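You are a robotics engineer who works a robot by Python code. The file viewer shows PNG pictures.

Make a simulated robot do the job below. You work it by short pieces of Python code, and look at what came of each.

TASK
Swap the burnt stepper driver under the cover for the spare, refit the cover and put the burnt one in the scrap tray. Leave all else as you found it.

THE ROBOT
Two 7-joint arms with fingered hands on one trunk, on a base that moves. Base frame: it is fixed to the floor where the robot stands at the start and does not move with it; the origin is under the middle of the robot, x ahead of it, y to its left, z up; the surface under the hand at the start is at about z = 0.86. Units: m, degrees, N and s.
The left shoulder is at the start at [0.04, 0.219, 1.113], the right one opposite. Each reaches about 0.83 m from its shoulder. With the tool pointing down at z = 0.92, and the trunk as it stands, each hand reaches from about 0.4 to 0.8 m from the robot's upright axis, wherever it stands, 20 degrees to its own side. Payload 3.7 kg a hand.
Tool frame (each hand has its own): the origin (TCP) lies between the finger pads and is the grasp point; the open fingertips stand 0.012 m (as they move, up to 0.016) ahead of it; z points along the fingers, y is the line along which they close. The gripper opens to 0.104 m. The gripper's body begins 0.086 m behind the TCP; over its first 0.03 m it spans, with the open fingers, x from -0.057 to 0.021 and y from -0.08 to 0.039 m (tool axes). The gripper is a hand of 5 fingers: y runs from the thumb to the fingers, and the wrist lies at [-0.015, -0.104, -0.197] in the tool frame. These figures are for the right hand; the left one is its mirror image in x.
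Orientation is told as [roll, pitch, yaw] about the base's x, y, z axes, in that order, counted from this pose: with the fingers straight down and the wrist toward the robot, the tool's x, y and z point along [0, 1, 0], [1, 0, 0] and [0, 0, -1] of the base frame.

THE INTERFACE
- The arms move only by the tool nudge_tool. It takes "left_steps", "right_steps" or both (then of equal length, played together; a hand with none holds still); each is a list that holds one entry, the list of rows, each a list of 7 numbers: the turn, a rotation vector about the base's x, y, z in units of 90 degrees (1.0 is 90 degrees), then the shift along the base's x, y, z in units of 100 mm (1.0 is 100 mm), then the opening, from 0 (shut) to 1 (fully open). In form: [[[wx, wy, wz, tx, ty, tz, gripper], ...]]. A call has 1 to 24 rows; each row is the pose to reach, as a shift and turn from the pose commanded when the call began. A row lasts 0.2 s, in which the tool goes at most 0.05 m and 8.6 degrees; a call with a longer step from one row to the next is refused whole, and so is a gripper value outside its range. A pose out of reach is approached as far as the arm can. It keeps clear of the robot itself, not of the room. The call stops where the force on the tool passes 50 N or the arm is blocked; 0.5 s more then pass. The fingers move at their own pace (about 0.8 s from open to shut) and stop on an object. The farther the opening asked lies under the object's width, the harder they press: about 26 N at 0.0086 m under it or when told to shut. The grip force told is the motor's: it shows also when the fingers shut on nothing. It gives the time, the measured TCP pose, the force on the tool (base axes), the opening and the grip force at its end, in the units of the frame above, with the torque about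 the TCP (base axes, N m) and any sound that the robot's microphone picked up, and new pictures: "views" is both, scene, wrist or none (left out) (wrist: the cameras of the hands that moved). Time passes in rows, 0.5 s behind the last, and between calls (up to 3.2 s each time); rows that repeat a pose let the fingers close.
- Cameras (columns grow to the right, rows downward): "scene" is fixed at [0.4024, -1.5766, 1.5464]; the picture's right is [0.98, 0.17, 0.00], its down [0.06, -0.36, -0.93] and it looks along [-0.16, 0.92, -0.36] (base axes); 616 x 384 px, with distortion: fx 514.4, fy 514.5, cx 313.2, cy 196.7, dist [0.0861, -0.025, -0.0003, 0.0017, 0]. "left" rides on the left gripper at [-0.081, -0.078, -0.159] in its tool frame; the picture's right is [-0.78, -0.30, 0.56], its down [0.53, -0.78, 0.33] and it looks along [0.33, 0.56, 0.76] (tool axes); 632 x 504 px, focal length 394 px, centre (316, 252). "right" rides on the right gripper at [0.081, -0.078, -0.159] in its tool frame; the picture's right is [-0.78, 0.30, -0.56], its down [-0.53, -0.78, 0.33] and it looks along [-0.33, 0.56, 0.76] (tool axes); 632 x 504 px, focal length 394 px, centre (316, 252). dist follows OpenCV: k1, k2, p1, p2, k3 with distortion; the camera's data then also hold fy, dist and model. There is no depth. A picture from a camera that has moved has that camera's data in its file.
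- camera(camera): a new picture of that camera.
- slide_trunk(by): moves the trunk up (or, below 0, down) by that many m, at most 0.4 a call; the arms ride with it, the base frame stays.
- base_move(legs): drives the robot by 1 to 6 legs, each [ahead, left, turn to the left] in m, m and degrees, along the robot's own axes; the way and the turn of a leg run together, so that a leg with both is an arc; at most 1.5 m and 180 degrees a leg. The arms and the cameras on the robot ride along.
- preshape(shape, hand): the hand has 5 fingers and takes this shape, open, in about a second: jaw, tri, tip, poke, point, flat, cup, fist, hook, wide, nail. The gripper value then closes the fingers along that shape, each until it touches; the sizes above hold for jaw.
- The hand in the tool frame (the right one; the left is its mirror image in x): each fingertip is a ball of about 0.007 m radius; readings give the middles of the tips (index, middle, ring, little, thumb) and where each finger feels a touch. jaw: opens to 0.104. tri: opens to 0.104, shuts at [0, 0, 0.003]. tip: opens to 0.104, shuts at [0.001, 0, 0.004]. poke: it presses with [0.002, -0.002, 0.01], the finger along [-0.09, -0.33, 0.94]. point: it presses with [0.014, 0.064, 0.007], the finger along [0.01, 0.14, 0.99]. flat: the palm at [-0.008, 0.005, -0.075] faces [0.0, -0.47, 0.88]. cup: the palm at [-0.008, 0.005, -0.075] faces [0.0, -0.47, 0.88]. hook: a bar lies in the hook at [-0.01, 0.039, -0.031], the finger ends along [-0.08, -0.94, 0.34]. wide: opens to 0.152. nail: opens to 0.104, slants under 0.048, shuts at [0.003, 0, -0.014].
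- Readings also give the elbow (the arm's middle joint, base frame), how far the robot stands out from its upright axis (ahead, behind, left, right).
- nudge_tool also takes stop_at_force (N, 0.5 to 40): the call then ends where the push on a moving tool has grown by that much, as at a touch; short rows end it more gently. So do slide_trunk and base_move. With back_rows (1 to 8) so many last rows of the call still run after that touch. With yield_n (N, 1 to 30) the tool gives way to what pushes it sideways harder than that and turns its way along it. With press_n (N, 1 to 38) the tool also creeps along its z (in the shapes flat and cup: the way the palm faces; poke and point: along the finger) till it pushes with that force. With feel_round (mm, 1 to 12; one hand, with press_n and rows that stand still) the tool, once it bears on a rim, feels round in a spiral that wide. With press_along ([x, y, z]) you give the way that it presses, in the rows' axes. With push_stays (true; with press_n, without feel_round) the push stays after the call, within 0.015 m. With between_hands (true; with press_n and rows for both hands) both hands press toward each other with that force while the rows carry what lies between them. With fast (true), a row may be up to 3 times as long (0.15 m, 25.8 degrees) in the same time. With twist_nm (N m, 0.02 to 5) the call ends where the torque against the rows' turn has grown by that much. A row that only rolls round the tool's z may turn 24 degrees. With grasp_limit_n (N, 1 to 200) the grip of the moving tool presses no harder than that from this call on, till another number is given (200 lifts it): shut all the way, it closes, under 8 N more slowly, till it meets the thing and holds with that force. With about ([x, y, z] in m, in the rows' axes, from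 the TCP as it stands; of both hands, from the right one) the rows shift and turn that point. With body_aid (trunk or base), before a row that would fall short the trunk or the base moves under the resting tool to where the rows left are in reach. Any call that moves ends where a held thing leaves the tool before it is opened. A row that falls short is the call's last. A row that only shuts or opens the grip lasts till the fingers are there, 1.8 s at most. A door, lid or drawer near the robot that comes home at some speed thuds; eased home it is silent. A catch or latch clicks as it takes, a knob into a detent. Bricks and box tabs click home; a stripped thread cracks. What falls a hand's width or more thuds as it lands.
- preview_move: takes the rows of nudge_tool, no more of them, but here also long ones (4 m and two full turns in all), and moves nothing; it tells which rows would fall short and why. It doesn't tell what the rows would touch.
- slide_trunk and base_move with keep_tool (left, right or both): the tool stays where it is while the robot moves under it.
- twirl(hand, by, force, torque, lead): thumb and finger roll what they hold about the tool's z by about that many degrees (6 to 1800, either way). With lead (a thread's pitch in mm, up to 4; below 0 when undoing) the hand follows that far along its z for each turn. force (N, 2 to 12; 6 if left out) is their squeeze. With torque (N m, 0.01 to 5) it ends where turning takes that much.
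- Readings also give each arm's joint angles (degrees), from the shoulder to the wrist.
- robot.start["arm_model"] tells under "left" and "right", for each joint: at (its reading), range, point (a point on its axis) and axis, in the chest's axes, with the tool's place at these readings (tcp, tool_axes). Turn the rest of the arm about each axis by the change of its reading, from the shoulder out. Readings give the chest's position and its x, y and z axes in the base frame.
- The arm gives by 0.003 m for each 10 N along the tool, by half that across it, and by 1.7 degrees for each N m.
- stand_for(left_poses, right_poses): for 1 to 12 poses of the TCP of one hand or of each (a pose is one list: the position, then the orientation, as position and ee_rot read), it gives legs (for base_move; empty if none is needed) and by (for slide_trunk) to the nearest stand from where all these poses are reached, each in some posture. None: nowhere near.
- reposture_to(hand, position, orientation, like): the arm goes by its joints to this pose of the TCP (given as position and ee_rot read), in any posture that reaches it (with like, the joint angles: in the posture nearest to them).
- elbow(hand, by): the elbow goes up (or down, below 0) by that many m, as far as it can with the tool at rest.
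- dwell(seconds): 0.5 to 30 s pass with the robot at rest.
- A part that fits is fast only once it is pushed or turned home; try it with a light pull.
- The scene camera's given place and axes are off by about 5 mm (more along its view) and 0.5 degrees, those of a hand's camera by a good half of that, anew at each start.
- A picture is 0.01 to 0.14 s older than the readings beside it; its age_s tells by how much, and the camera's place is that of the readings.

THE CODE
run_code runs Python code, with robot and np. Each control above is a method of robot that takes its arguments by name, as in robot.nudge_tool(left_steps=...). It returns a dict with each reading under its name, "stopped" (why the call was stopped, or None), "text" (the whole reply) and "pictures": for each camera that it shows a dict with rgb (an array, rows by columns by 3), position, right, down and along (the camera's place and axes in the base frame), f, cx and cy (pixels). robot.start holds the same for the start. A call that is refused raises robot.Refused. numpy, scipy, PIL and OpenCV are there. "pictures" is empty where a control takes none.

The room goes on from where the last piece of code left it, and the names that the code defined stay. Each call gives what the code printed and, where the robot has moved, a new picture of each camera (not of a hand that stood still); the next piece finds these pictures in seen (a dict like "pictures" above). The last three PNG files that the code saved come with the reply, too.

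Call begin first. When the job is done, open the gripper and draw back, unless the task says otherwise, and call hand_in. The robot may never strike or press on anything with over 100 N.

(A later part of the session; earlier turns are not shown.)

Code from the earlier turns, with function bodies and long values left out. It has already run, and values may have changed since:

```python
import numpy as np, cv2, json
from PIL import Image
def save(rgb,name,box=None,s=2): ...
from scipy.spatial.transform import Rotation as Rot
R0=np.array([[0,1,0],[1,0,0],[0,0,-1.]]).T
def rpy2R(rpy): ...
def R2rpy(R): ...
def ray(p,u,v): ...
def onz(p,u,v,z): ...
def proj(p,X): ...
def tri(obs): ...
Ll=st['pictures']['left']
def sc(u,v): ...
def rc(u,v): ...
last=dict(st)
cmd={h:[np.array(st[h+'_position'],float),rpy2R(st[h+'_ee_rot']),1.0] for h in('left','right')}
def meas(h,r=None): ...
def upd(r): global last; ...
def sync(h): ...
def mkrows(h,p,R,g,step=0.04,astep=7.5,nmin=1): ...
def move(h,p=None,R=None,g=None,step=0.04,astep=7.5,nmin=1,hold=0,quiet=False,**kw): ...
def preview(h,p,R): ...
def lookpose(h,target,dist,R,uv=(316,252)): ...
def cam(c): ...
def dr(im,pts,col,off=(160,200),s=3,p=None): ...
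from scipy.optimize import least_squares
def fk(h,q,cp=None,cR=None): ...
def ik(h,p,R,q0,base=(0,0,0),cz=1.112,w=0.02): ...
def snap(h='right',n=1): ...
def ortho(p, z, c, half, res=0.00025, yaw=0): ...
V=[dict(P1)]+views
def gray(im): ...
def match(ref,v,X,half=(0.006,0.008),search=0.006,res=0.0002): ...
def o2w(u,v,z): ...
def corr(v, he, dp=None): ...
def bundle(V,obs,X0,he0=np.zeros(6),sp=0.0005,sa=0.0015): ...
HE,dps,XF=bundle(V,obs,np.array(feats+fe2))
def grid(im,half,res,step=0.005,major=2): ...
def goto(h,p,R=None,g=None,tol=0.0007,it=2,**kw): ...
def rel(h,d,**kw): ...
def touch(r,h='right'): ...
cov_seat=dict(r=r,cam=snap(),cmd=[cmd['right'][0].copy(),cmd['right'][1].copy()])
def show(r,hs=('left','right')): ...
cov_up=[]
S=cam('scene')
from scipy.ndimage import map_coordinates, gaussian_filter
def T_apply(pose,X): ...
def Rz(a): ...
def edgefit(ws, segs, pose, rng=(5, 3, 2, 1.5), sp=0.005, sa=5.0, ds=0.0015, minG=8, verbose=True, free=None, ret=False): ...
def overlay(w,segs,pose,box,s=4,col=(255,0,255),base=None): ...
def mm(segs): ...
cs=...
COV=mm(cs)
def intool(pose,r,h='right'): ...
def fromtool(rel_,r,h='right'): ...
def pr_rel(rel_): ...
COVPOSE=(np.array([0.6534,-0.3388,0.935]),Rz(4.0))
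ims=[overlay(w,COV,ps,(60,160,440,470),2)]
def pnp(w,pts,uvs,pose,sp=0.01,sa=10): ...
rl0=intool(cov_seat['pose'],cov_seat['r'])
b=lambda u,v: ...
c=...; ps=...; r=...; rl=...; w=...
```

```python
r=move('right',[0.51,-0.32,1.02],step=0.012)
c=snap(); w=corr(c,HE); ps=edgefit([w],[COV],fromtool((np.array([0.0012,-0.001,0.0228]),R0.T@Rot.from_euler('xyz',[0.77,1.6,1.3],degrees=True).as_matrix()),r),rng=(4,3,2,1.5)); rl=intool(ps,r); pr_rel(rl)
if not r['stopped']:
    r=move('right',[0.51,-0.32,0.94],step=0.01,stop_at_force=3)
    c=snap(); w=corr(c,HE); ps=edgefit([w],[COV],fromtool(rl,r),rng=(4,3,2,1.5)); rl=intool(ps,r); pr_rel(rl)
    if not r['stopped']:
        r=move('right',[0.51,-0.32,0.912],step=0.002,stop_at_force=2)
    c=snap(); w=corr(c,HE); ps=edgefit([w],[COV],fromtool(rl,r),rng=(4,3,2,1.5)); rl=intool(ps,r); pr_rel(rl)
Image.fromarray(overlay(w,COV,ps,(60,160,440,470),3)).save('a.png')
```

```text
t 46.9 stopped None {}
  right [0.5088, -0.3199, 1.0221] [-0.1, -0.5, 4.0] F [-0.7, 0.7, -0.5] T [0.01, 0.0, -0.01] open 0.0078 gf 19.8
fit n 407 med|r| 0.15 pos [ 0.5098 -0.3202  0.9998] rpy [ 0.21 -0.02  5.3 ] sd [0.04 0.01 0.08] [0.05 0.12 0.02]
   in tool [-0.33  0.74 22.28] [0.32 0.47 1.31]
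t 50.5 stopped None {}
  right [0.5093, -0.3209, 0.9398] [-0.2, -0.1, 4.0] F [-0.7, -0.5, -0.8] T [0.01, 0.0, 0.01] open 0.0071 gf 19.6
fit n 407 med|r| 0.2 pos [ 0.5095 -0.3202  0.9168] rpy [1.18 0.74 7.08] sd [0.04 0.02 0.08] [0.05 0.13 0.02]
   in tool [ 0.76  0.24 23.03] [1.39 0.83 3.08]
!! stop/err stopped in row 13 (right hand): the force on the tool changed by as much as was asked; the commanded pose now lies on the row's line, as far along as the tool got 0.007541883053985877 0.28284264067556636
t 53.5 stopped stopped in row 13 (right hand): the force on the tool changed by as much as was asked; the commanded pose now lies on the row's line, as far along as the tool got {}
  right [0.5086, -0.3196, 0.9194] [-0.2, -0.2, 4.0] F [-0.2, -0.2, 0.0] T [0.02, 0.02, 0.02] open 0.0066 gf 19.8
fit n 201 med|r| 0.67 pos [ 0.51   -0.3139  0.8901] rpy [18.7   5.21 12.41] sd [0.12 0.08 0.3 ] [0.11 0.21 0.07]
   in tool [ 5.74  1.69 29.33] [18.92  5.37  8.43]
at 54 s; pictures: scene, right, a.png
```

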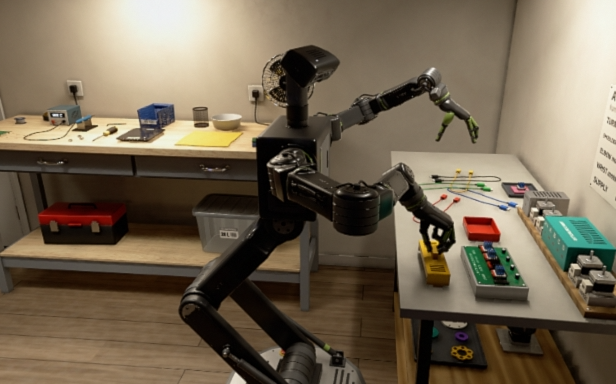

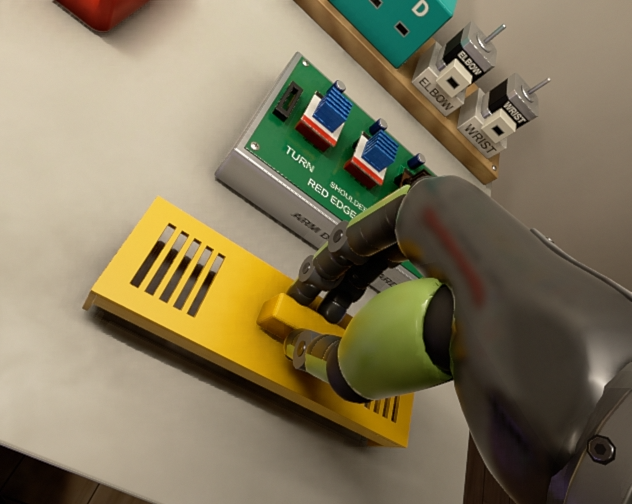

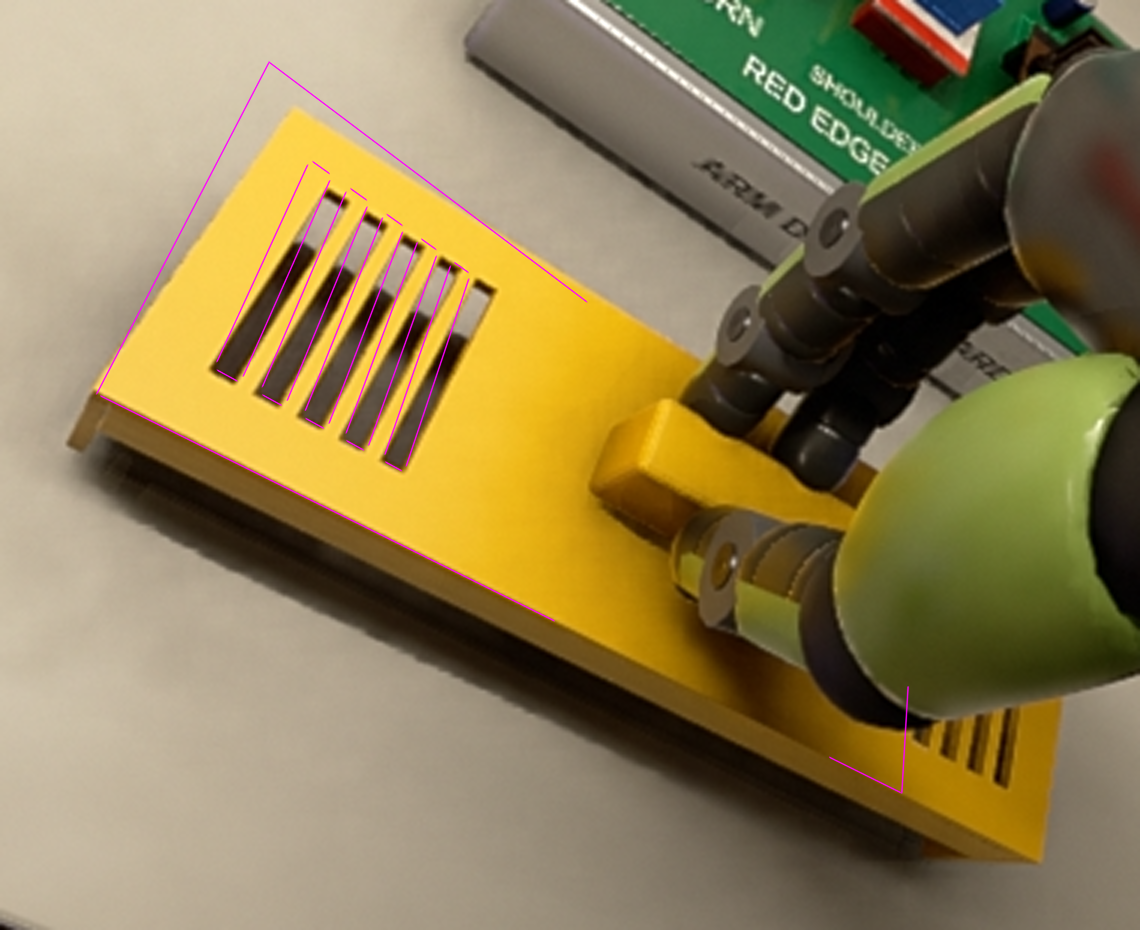

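```python
def bestfit(ws,segs,pose,n=8,sp=0.0015,sa=1.0,**kw):
    rs=np.random.RandomState(0); best=None
    for i in range(n):
        p0=pose if i==0 else (pose[0]+rs.randn(3)*sp,Rot.from_rotvec(rs.randn(3)*np.radians(sa)).as_matrix()@pose[1])
        q=edgefit(ws,segs,p0,rng=(3,2,1.5),verbose=False,**kw); s=score(ws,segs,q)
        if best is None or s>best[0]: best=(s,q)
    print('score',round(best[0],1)); return edgefit(ws,segs,best[1],rng=(1.5,1.5),**kw)
def score(ws,segs,pose):
    tot=[]
    for w,sg in zip(ws,segs):
        im=gaussian_filter(np.asarray(w['rgb']).astype(float),(0.6,0.6,0))
        for A,B in sg:
            n=max(2,int(np.linalg.norm(B-A)/0.0015)); t=(np.arange(n)+0.5)/n
            uv=proj(w,T_apply(pose,A+np.outer(t,B-A))); d=uv[-1]-uv[0]; d/=np.linalg.norm(d)+1e-9; nn=np.array([-d[1],d[0]])*0.5
            g=np.stack([map_coordinates(im[...,c],(uv+nn).T[::-1],order=1,mode='nearest')-map_coordinates(im[...,c],(uv-nn).T[::-1],order=1,mode='nearest') for c in range(3)],1)
            tot+=list(np.sqrt(np.linalg.norm(g,axis=1)))
    return float(np.mean(tot))*10
rlc=(np.array([0.0007,0.0,0.0225]),R0.T@Rot.from_euler('xyz',[0.5,0.5,1.5],degrees=True).as_matrix())
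ps=bestfit([w],[COV],fromtool(rlc,r),n=4); pr_rel(intool(ps,r))
r=rel('right',[0,0,-0.001],hold=2)
r=move('right',g=0.33,hold=3)
c=snap(); w=corr(c,HE); COVPARK=bestfit([w],[COV],ps,n=3)
r=rel('right',[0,0,0.07],step=0.015)
r=move('right',[0.60,-0.40,1.0],[0,0,4],g=1.0)
D1=snap(); save(D1['rgb'],'a.png',(30,60,400,360),4)
```

```text
score 82.0
fit n 407 med|r| 0.11 pos [ 0.5094 -0.3208  0.8974] rpy [0.1  0.93 5.03] sd [0.04 0.01 0.08] [0.05 0.11 0.02]
   in tool [-1.21  0.67 22.03] [0.3  1.13 1.04]
t 54.2 stopped None {}
  right [0.5086, -0.3196, 0.9193] [-0.2, -0.2, 4.0] F [0.27, -0.04, 0.08] T [-0.02, 0.03, 0.0] open 0.0076 gf 20.0
t 56.1 stopped None {}
  right [0.5094, -0.3207, 0.9196] [-0.2, -0.2, 4.0] F [-0.01, 0.06, 0.27] T [0.03, 0.02, -0.03] open 0.0338 gf 0.0
score 82.4
fit n 407 med|r| 0.12 pos [ 0.5103 -0.3217  0.8978] rpy [0.05 0.29 4.87] sd [0.04 0.01 0.07] [0.05 0.11 0.02]
t 57.5 stopped None {}
  right [0.5087, -0.3188, 0.9891] [-0.2, -0.2, 4.0] F [-0.4, -0.8, 0.0] T [0.0, 0.03, -0.01] open 0.0338 gf 0.0
t 58.9 stopped None {}
  right [0.6002, -0.4003, 1.0011] [0.4, -0.1, 4.1] F [-0.5, -0.3, 0.0] T [0.0, -0.01, -0.01] open 0.1034 gf 0.1
at 59 s; pictures: scene, right, a.png
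```

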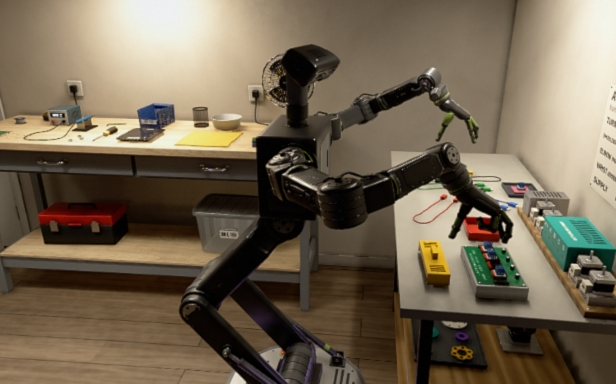

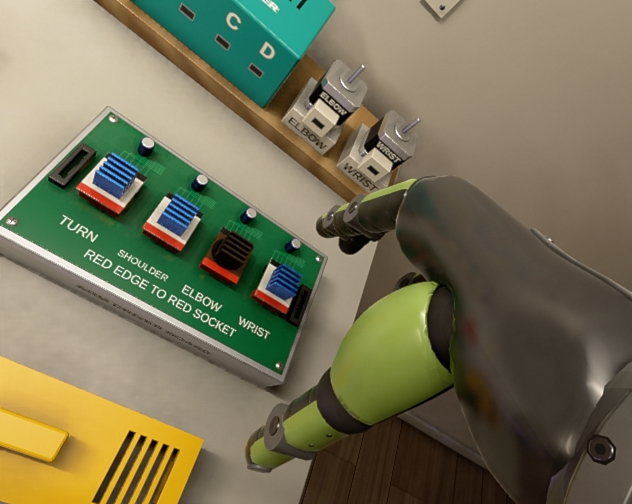

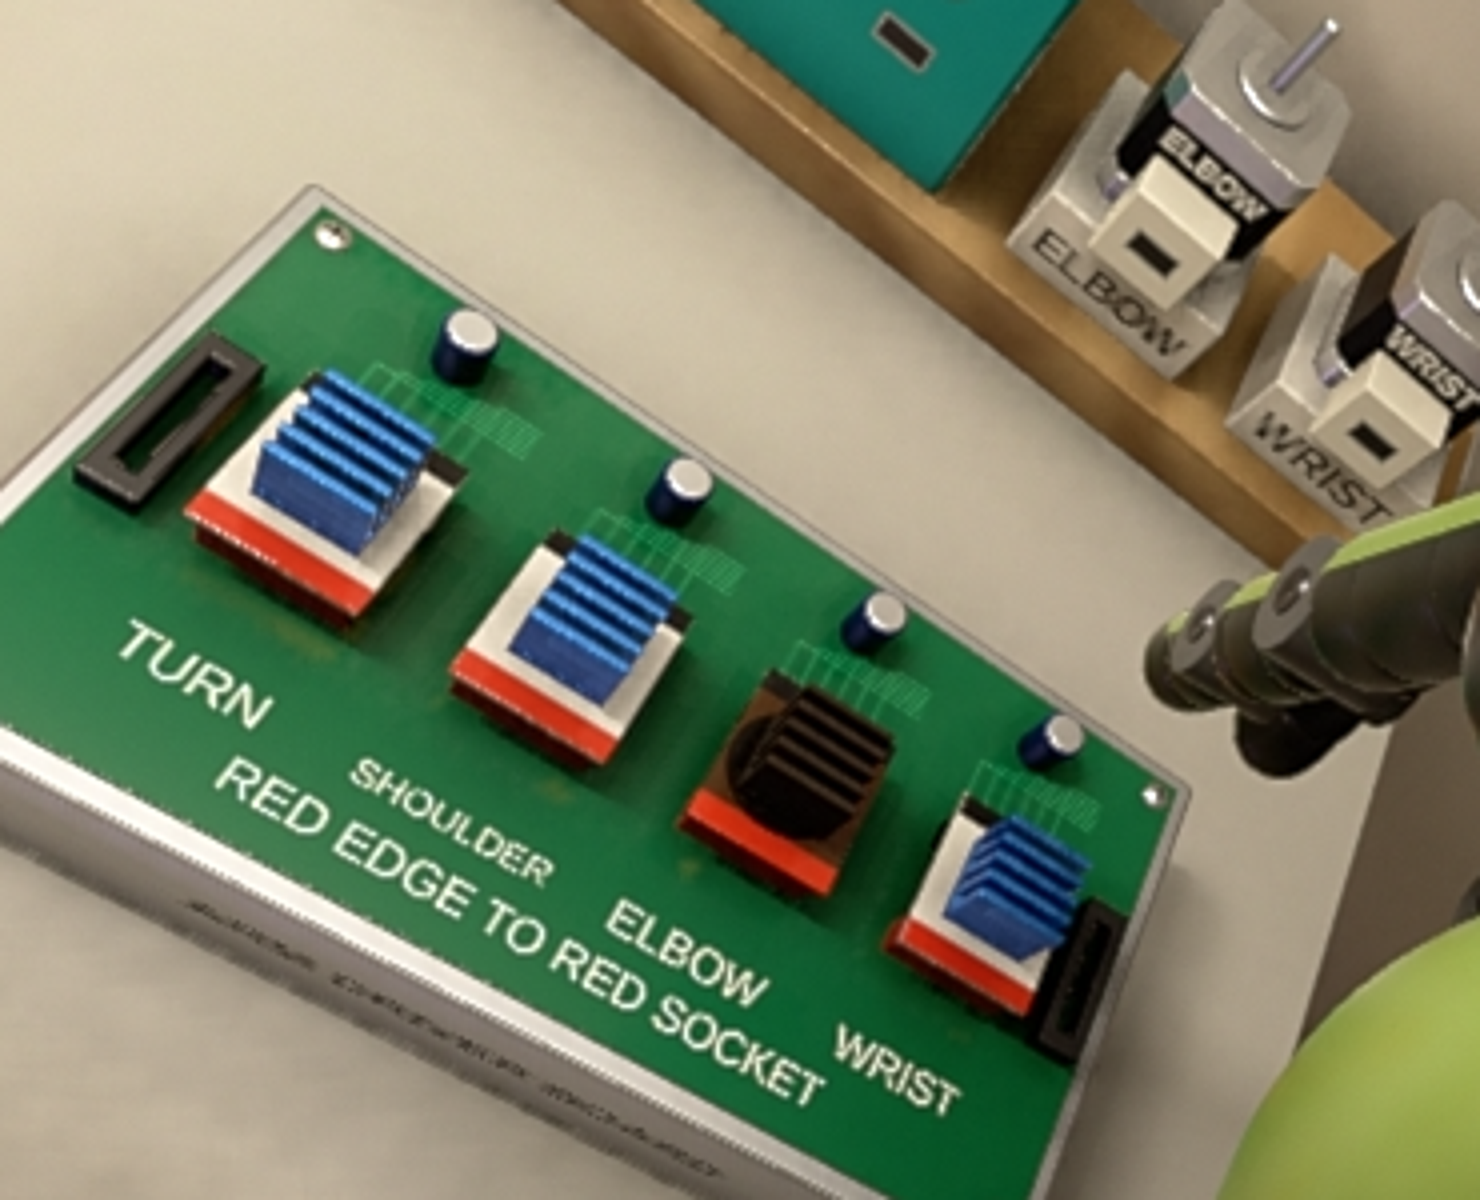

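```python
tg=[0.655,-0.345,0.915]
DV=[D1]
cands=[([0,0,4],0.235,(260,240)),([15,20,10],0.24,(250,230)),([-20,-15,0],0.23,(250,250)),([0,0,-45],0.235,(260,240)),([0,0,-86],0.235,(260,240)),([0,-15,-86],0.235,(260,240))]
for R,d,uv in cands:
    p=lookpose('right',tg,d,R,uv); t=preview('right',p,R); 
    tz=min((p+np.array(last['right_fingertips'])@rpy2R(R).T)[:,2])
    print(R,p,tz,t.split('\n')[0])
    if t.startswith('every') and tz>0.945:
        r=move('right',p,R,hold=2,quiet=True,stop_at_force=None) if False else move('right',p,R,hold=2,quiet=True)
        DV.append(snap()); print(r['right_joint angles'])
W=np.vstack([np.hstack([v['rgb'] for v in (DV[1:]+[DV[0]]*6)[i:i+3]]) for i in(0,3)])
Image.fromarray(W).save('a.png')
```

```text
[0, 0, 4] [ 0.6098 -0.3821  0.9508] 0.9465821946584966 every row is in reach
[98.4, 57.5, -95.1, 111.4, -115.0, 66.9, -123.8]
[15, 20, 10] [ 0.6245 -0.4011  0.9596] 0.9335885035305214 every row is in reach
[-20, -15, 0] [ 0.6059 -0.3669  0.9499] 0.9325242245090561 every row is in reach
[0, 0, -45] [ 0.5973 -0.3352  0.9508] 0.9465821946584966 every row is in reach
[98.2, 36.0, -95.5, 107.1, -117.8, 102.9, -67.1]
[0, 0, -86] [ 0.6179 -0.2998  0.9508] 0.9465821946584966 every row is in reach
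[108.4, 14.1, -113.9, 79.4, -89.9, 105.7, -35.1]
[0, -15, -86] [ 0.6174 -0.2922  0.9372] 0.9197057910773866 every row is in reach
at 64 s; pictures: scene, right, a.png
```

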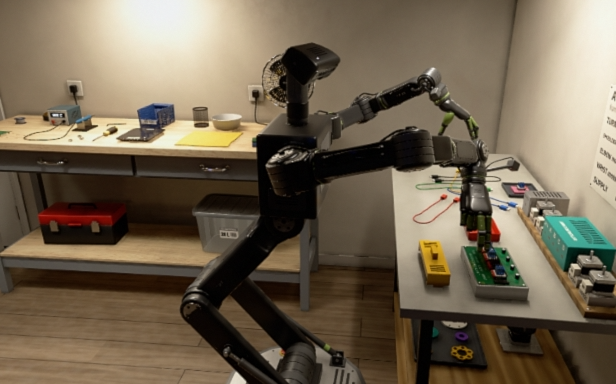

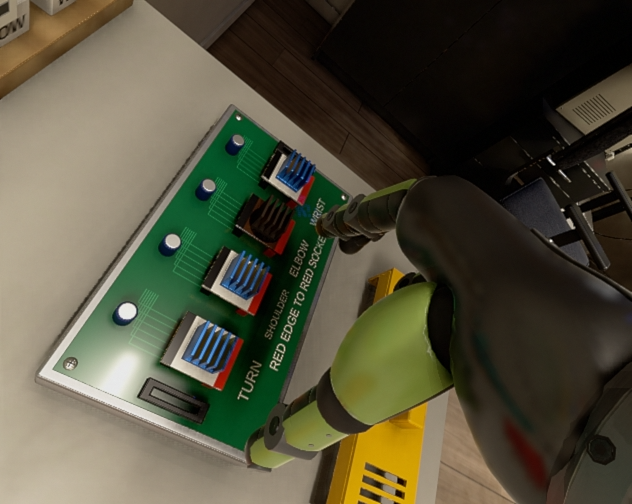

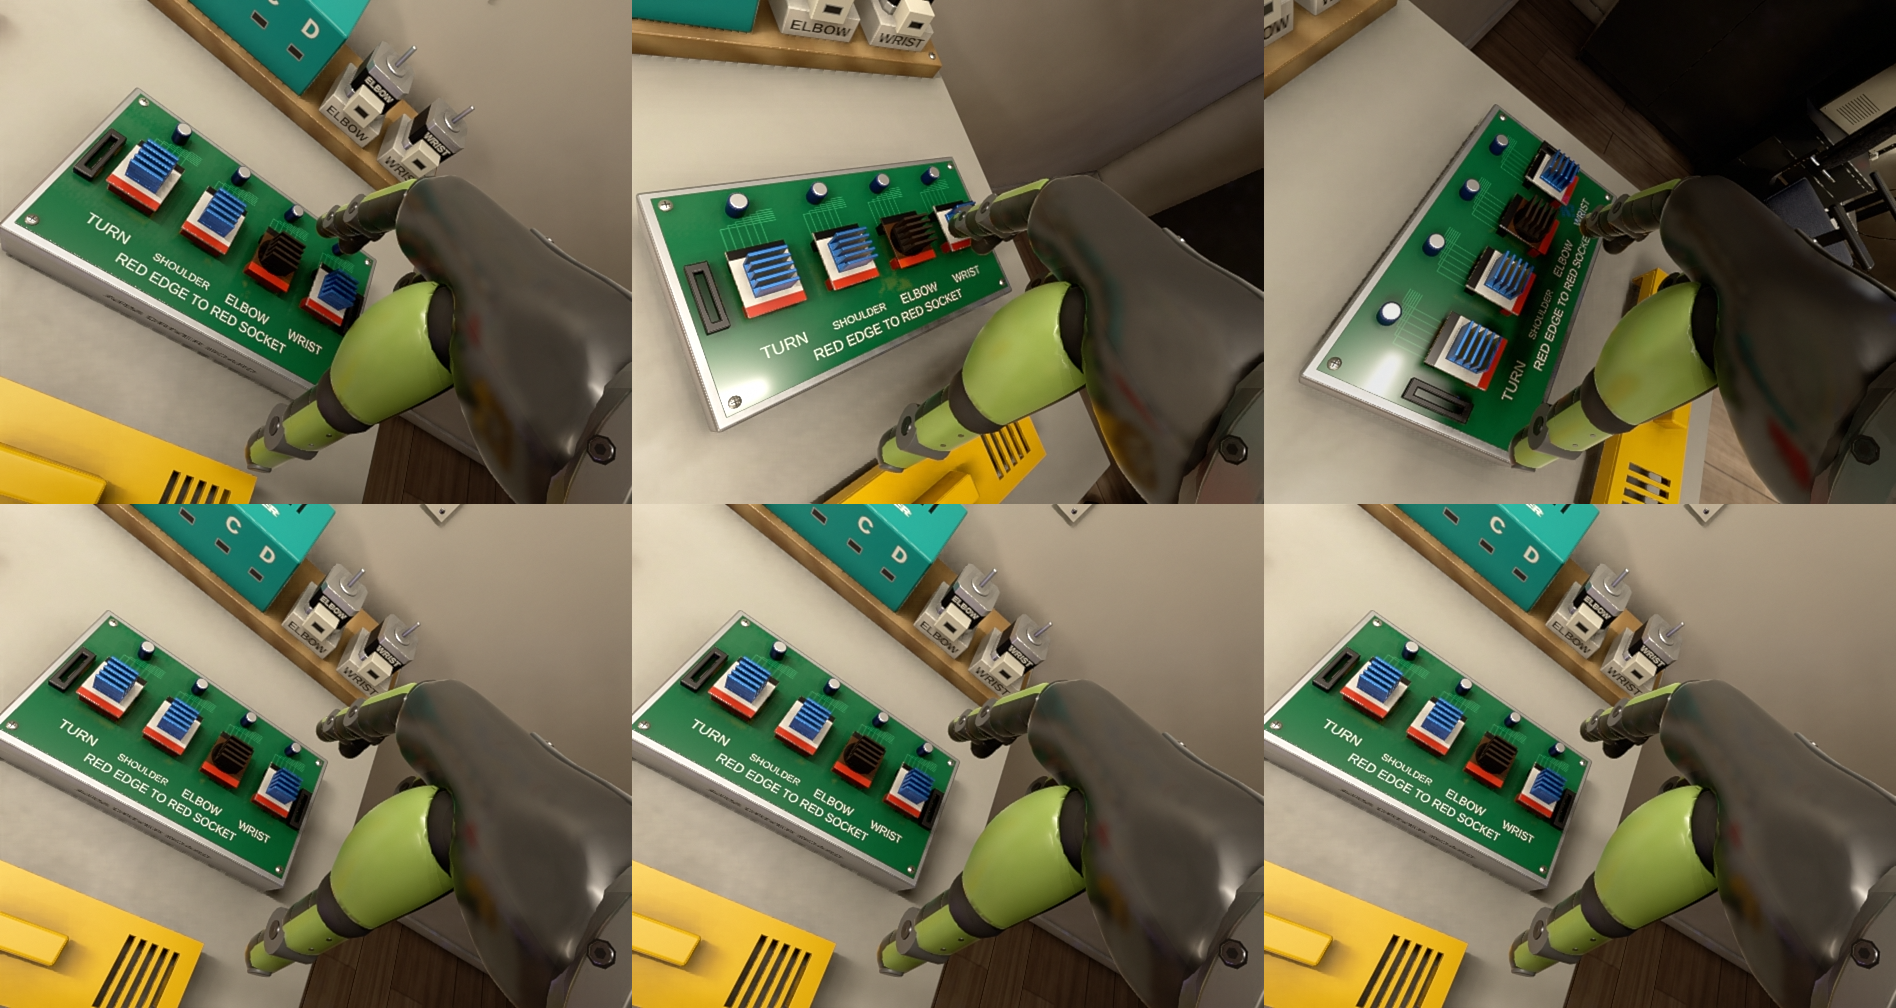

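```python
r=move('right',[0.61,-0.36,1.0],[0,0,4],quiet=True)
ZB=0.8958
BC=np.array([0.6540,-0.3390,ZB]); 
def B2W(x,y,z=0): return BC+Rz(4.05)@np.array([x,y,z])/1000.
DVc=[corr(v,HE) for v in DV]
im=grid(ortho(DVc[0],ZB,BC,(0.065,0.11),0.00016,4.05),(0.065,0.11),0.00016,0.01,1)
im2=grid(ortho(DVc[3],ZB,BC,(0.065,0.11),0.00016,4.05),(0.065,0.11),0.00016,0.01,1)
Image.fromarray(np.vstack([im,im2])).save('a.png')
```

```text
at 67 s; pictures: scene, right, a.png
```

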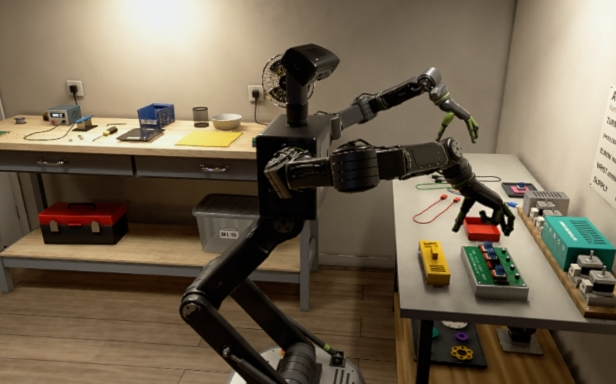

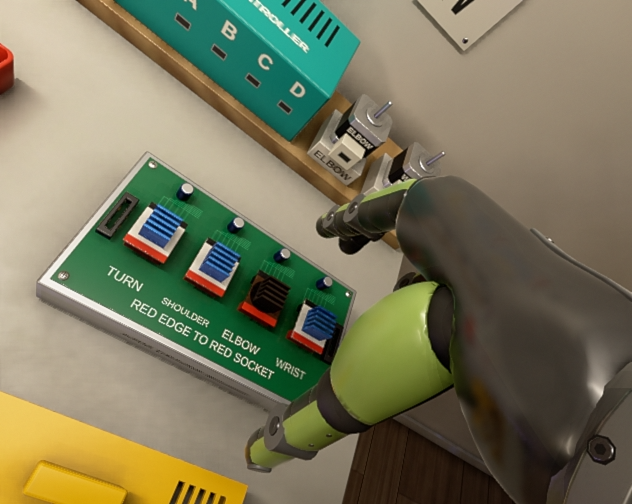

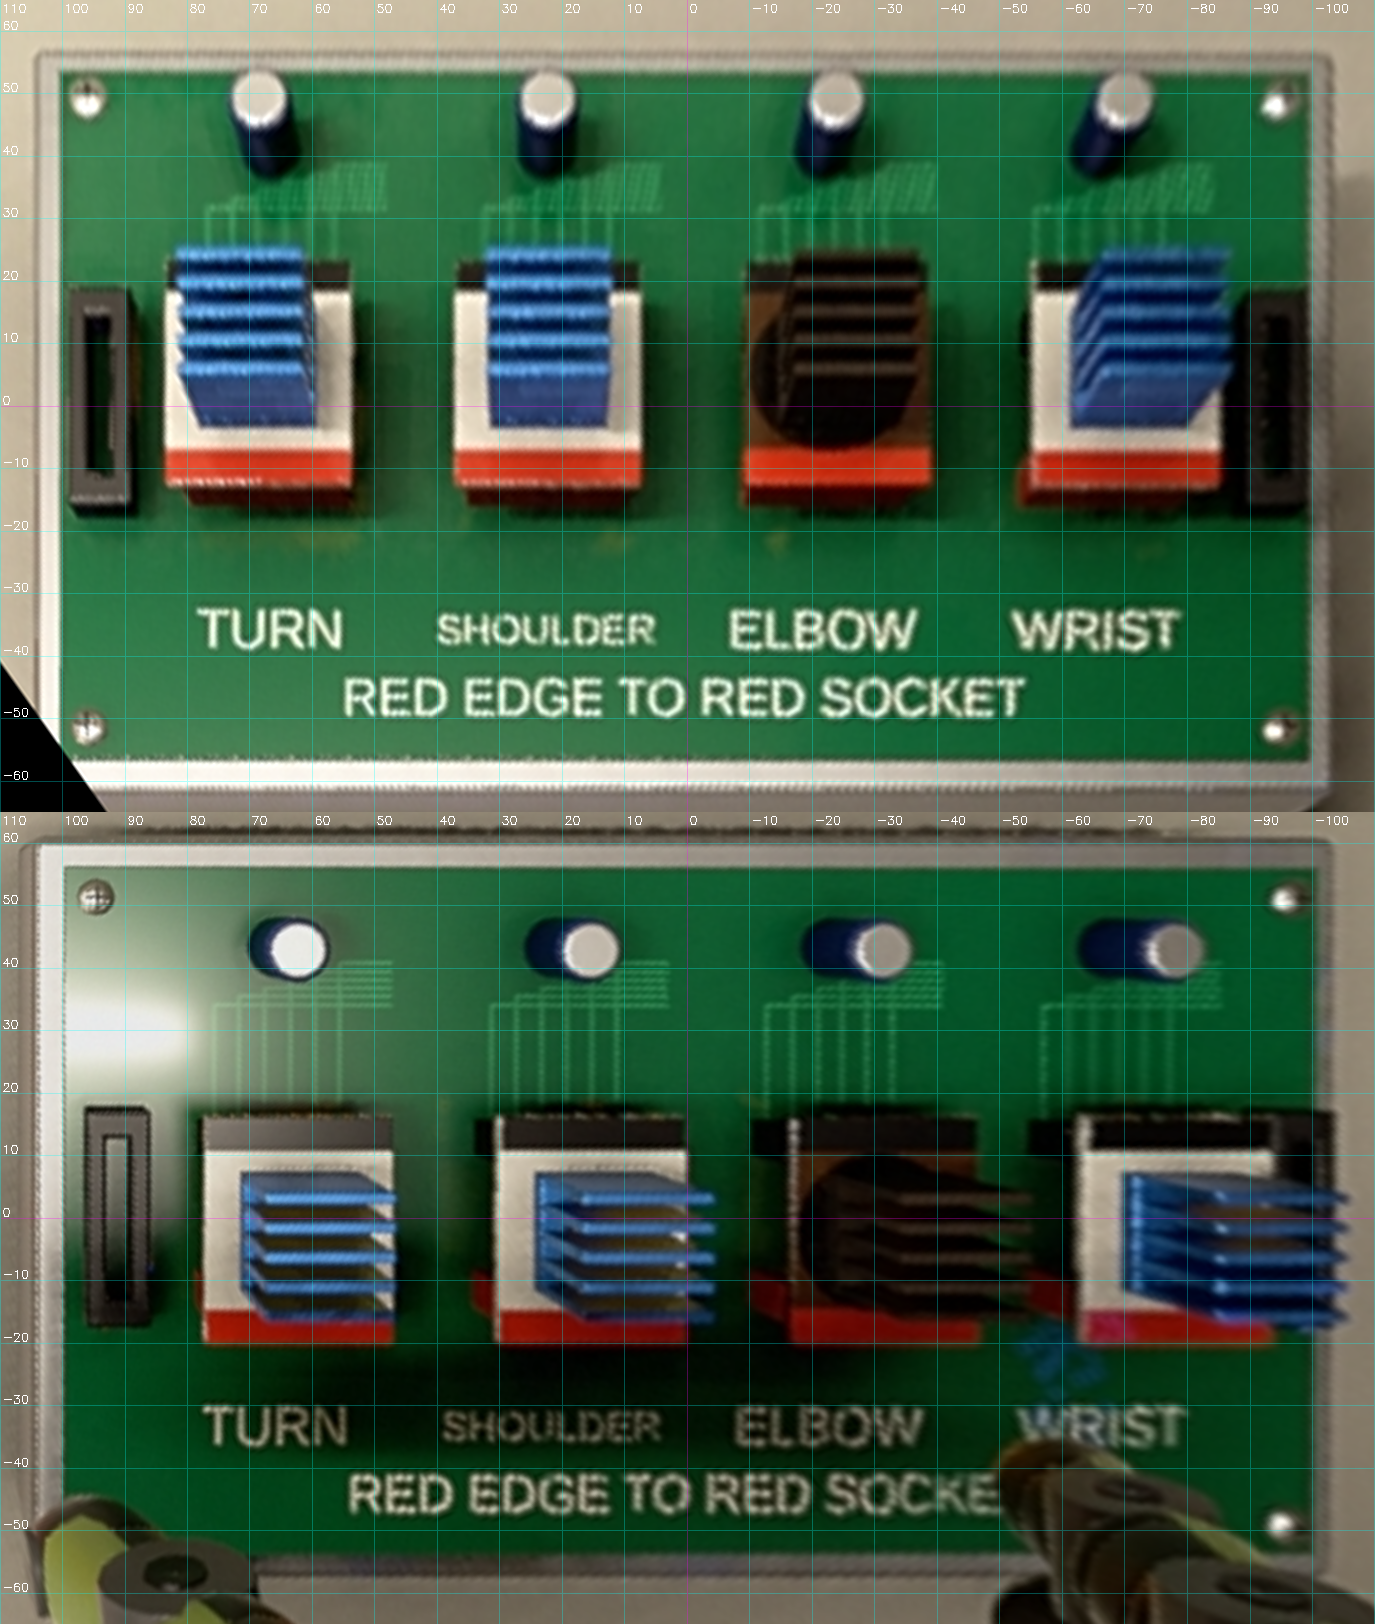

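```python
DV.append(snap())
ALL=V+DV
ALLc=[corr(v,HE) for v in ALL]
ref=corr(DV[1],HE)
fb=[(-35.5,73),(-35.5,60),(-35.5,33),(-35.5,12),(-35.5,-14),(-35.5,-29),(-35.5,-59),(-35.5,-72),(-46.5,47),(-46.5,25),(-46.5,5),(-46.5,-10),(-46.5,-28),(-46.5,-46),(-53,97),(50,97),(50,-95),(-53,-95)]
F0=[B2W(x,y) for x,y in fb]
# capacitor tops
for y in(66,22,-22,-66): F0.append(B2W(42,y+1,11))
obs=[]
for k,X in enumerate(F0):
    rf=ref if k not in(7,16,17,20,21) else corr(DV[0],HE)
    for i,v in enumerate(ALLc):
        if k>=18 and i<len(V): continue
        uv,s=match(rf,v,X,half=(0.0045,0.007) if k<14 else (0.0055,0.0055),search=0.005)
        if s>0.85: obs.append((k,i,uv,s))
print(len(obs),[sum(o[1]==i for o in obs) for i in range(len(ALL))])
HE2,dps2,XF2=bundle(ALL,obs,np.array(F0),HE)
print(dps2*1000); print((XF2-BC)@Rz(4.05)*1000)
W_=[corr(v,HE2,d) for v,d in zip(ALL,dps2)]
e=np.array([np.linalg.norm(proj(W_[i],XF2[k])[0]-uv) for k,i,uv,s in obs]); print(np.median(e),[(o[0],o[1],round(x,1)) for o,x in zip(obs,e) if x>0.6])
```

```text
174 [16, 16, 16, 15, 16, 21, 20, 19, 14, 21]
rms px 0.045644144631112986 he [-0.2298  1.1647 -2.453 ] [-0.0424  0.0076 -0.2483] sd [0.9803 0.7877 1.555 ] [0.1438 0.1328 0.1944]
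[[-0.125  -0.0044  0.2539 -0.4466 -0.0388  1.0612]
 [-0.627   0.1214 -0.1859  0.5712  0.6043 -0.6372]
 [ 0.6749  0.2144 -0.3482  0.5869 -0.0636  0.3524]
 [-0.0993 -0.2564 -0.0757 -0.1087  0.1102  0.0445]
 [ 0.6982  0.2165  0.48    0.234  -0.7589 -0.2678]
 [ 1.1795 -0.03   -0.3305 -0.3114 -0.1628  0.4105]
 [-0.5644 -0.7935  0.3672 -0.639   0.0599  0.2045]
 [-0.3101 -0.1028 -0.036   0.0066  0.0551 -0.9783]
 [-0.1154 -0.0153 -0.5441  0.4904  0.4111 -0.7294]
 [ 0.0919  0.3583  0.4807  0.4957 -0.5387  0.4156]]
[[-35.8424  71.5765  -0.4148]
 [-35.7986  58.5047  -0.367 ]
 [-35.7388  31.3379  -0.3335]
 [-35.6694  10.1983  -0.2887]
 [-35.6051 -15.9916  -0.2742]
 [-35.573  -31.0788  -0.2531]
 [-35.4561 -61.3092  -0.2331]
 [-34.0032 -73.2618  -0.2183]
 [-46.8359  45.4221  -0.3544]
 [-46.7845  23.2825  -0.3077]
 [-46.7279   3.1407  -0.3022]
 [-46.6903 -11.9577  -0.2893]
 [-46.6328 -30.0695  -0.2458]
 [-46.6038 -48.2108  -0.2142]
 [-53.2645  95.8171  -1.0967]
 [ 50.0399  95.8339  -0.4147]
 [ 51.8967 -96.269   -0.2127]
 [-51.3016 -96.6379  -0.5354]
 [ 41.4482  65.6298  11.4904]
 [ 41.6783  21.5162  11.4572]
 [ 43.3795 -21.9378  10.9968]
 [ 43.7135 -66.1091  10.8223]]
0.0372002229425001 []
at 67 s; pictures: none, as the robot has not moved
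```

```python
HE=HE2; ALLW=W_; DW=W_[len(V):]
ZB=0.8955
# board yaw from the text line
P_=XF2[8:14]; k=np.polyfit(P_[:,1],P_[:,0],1)[0]; BY=-np.degrees(np.arctan(k)); print('board yaw',BY)
BC=np.array([0.6540,-0.3390,ZB])
def B2W(x,y,z=0): return BC+Rz(BY)@np.array([x,y,z])/1000.
def W2B(X): return (np.array(X)-BC)@Rz(BY)*1000
rows=[]
for z in(13,15,28,31):
    rows.append(np.hstack([grid(ortho(DW[i],ZB+z/1000,B2W(0,22),(0.022,0.022),0.0001,BY),(0.022,0.022),0.0001) for i in(1,2,3)]))
Image.fromarray(np.vstack(rows)).save('a.png')
```

```text
board yaw 4.19714701337788
at 67 s; pictures: a.png
```

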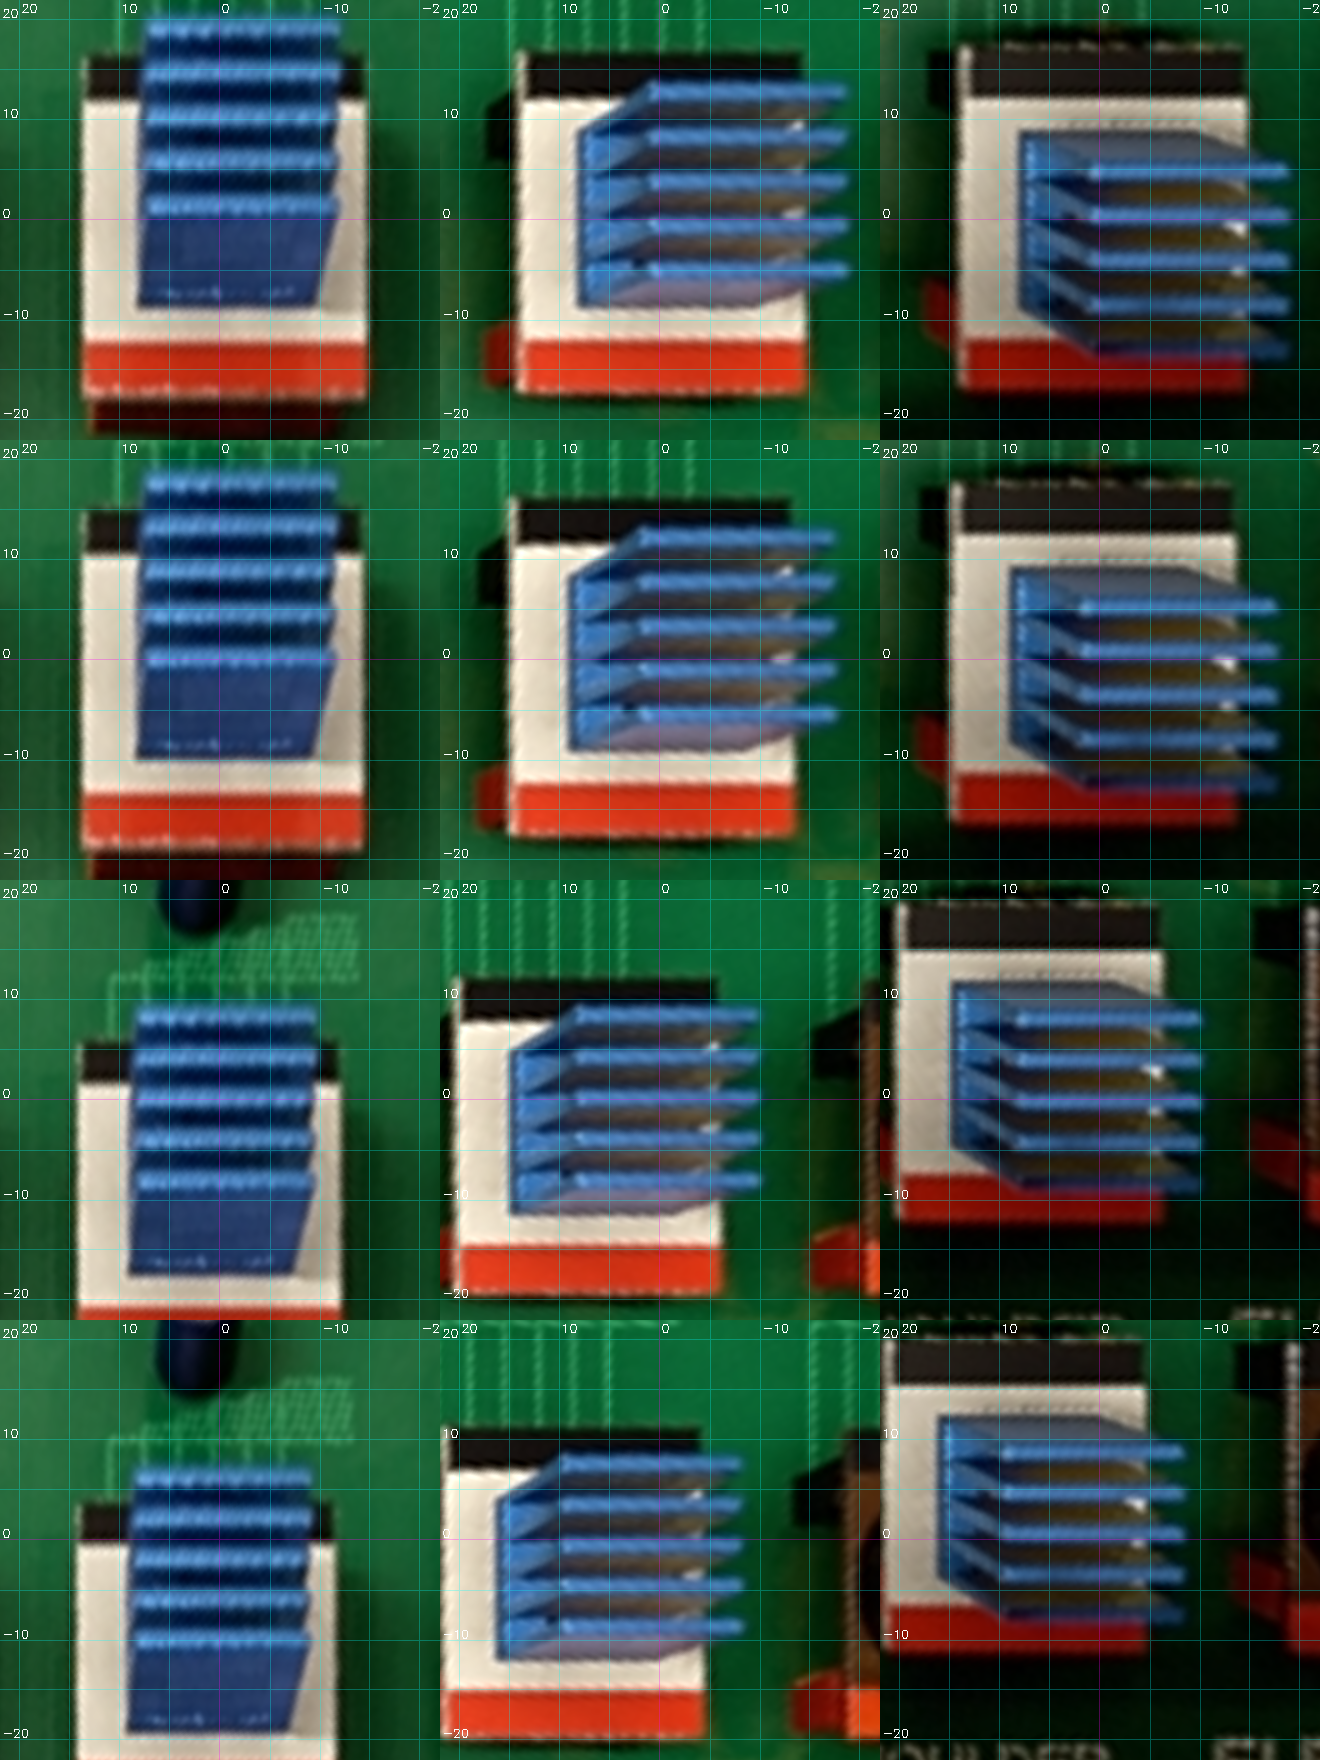

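```python
REFS=[DW[1],DW[0],DW[2]]
def visible_in(k,wi): 
    i=len(V)+[1,0,2][wi]; return any(o[0]==k and o[1]==i for o in obs)
FE=[]
for k,X in enumerate(XF2):
    if k in(14,17): continue
    for wi in range(3):
        if visible_in(k,wi): FE.append((X,REFS[wi],(0.0045,0.007) if k<14 else (0.0055,0.0055))); break
def locate(c,verbose=True,thr=0.88):
    w0=corr(c,HE); ob=[]
    for X,rf,half in FE:
        u=proj(w0,X)[0]
        if not(12<u[0]<620 and 12<u[1]<492): continue
        uv,s=match(rf,w0,X,half=half,search=0.004)
        if s>thr: ob.append((X,uv))
    X=np.array([o[0] for o in ob]);U=np.array([o[1] for o in ob])
    s=least_squares(lambda d:np.r_[((proj(corr(c,HE,d),X)-U)/0.1).ravel(),d[:3]/0.0008,d[3:]/0.002],np.zeros(6),loss='soft_l1',x_scale=0.001)
    if verbose: print('locate n',len(ob),'res px',(np.median(abs(s.fun[:-6]))*0.1).round(3),'dp mm',(s.x[:3]*1000).round(2),'deg',np.degrees(s.x[3:]).round(2))
    return corr(c,HE,s.x),s.x
w,d=locate(DV[-1])
BURNT=B2W(0,-22.4,13); print(BURNT)
r=upd(robot.preshape(shape='tip',hand='right')); cmd['right'][2]=1
r=goto('right',BURNT+[0,0,0.04],[0,0,BY],g=0.28,hold=1)
print(r['right_fingertips'])
c=snap(); w,d=locate(c)
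save(c['rgb'],'a.png',(130,200,400,440),5)
```

```text
locate n 20 res px 0.025 dp mm [0.02 0.29 0.37] deg [ 0.06 -0.09  0.03]
[ 0.6556 -0.3613  0.9085]
t 70.1 stopped None {}
  right [0.6557, -0.3623, 0.949] [-0.1, 0.6, 4.2] F [0.6, 0.8, -0.5] T [0.01, 0.01, 0.04] open 0.0265 gf 0.1
[[0.0004, 0.0213, 0.004], [-0.0088, -0.0038, -0.0463], [-0.0243, -0.0071, -0.0553], [-0.0359, -0.0081, -0.0626], [0.0002, -0.0228, 0.0038]]
locate n 18 res px 0.016 dp mm [-0.43  1.51 -0.5 ] deg [ 0.13 -0.03  0.06]
at 70 s; pictures: scene, right, a.png
```

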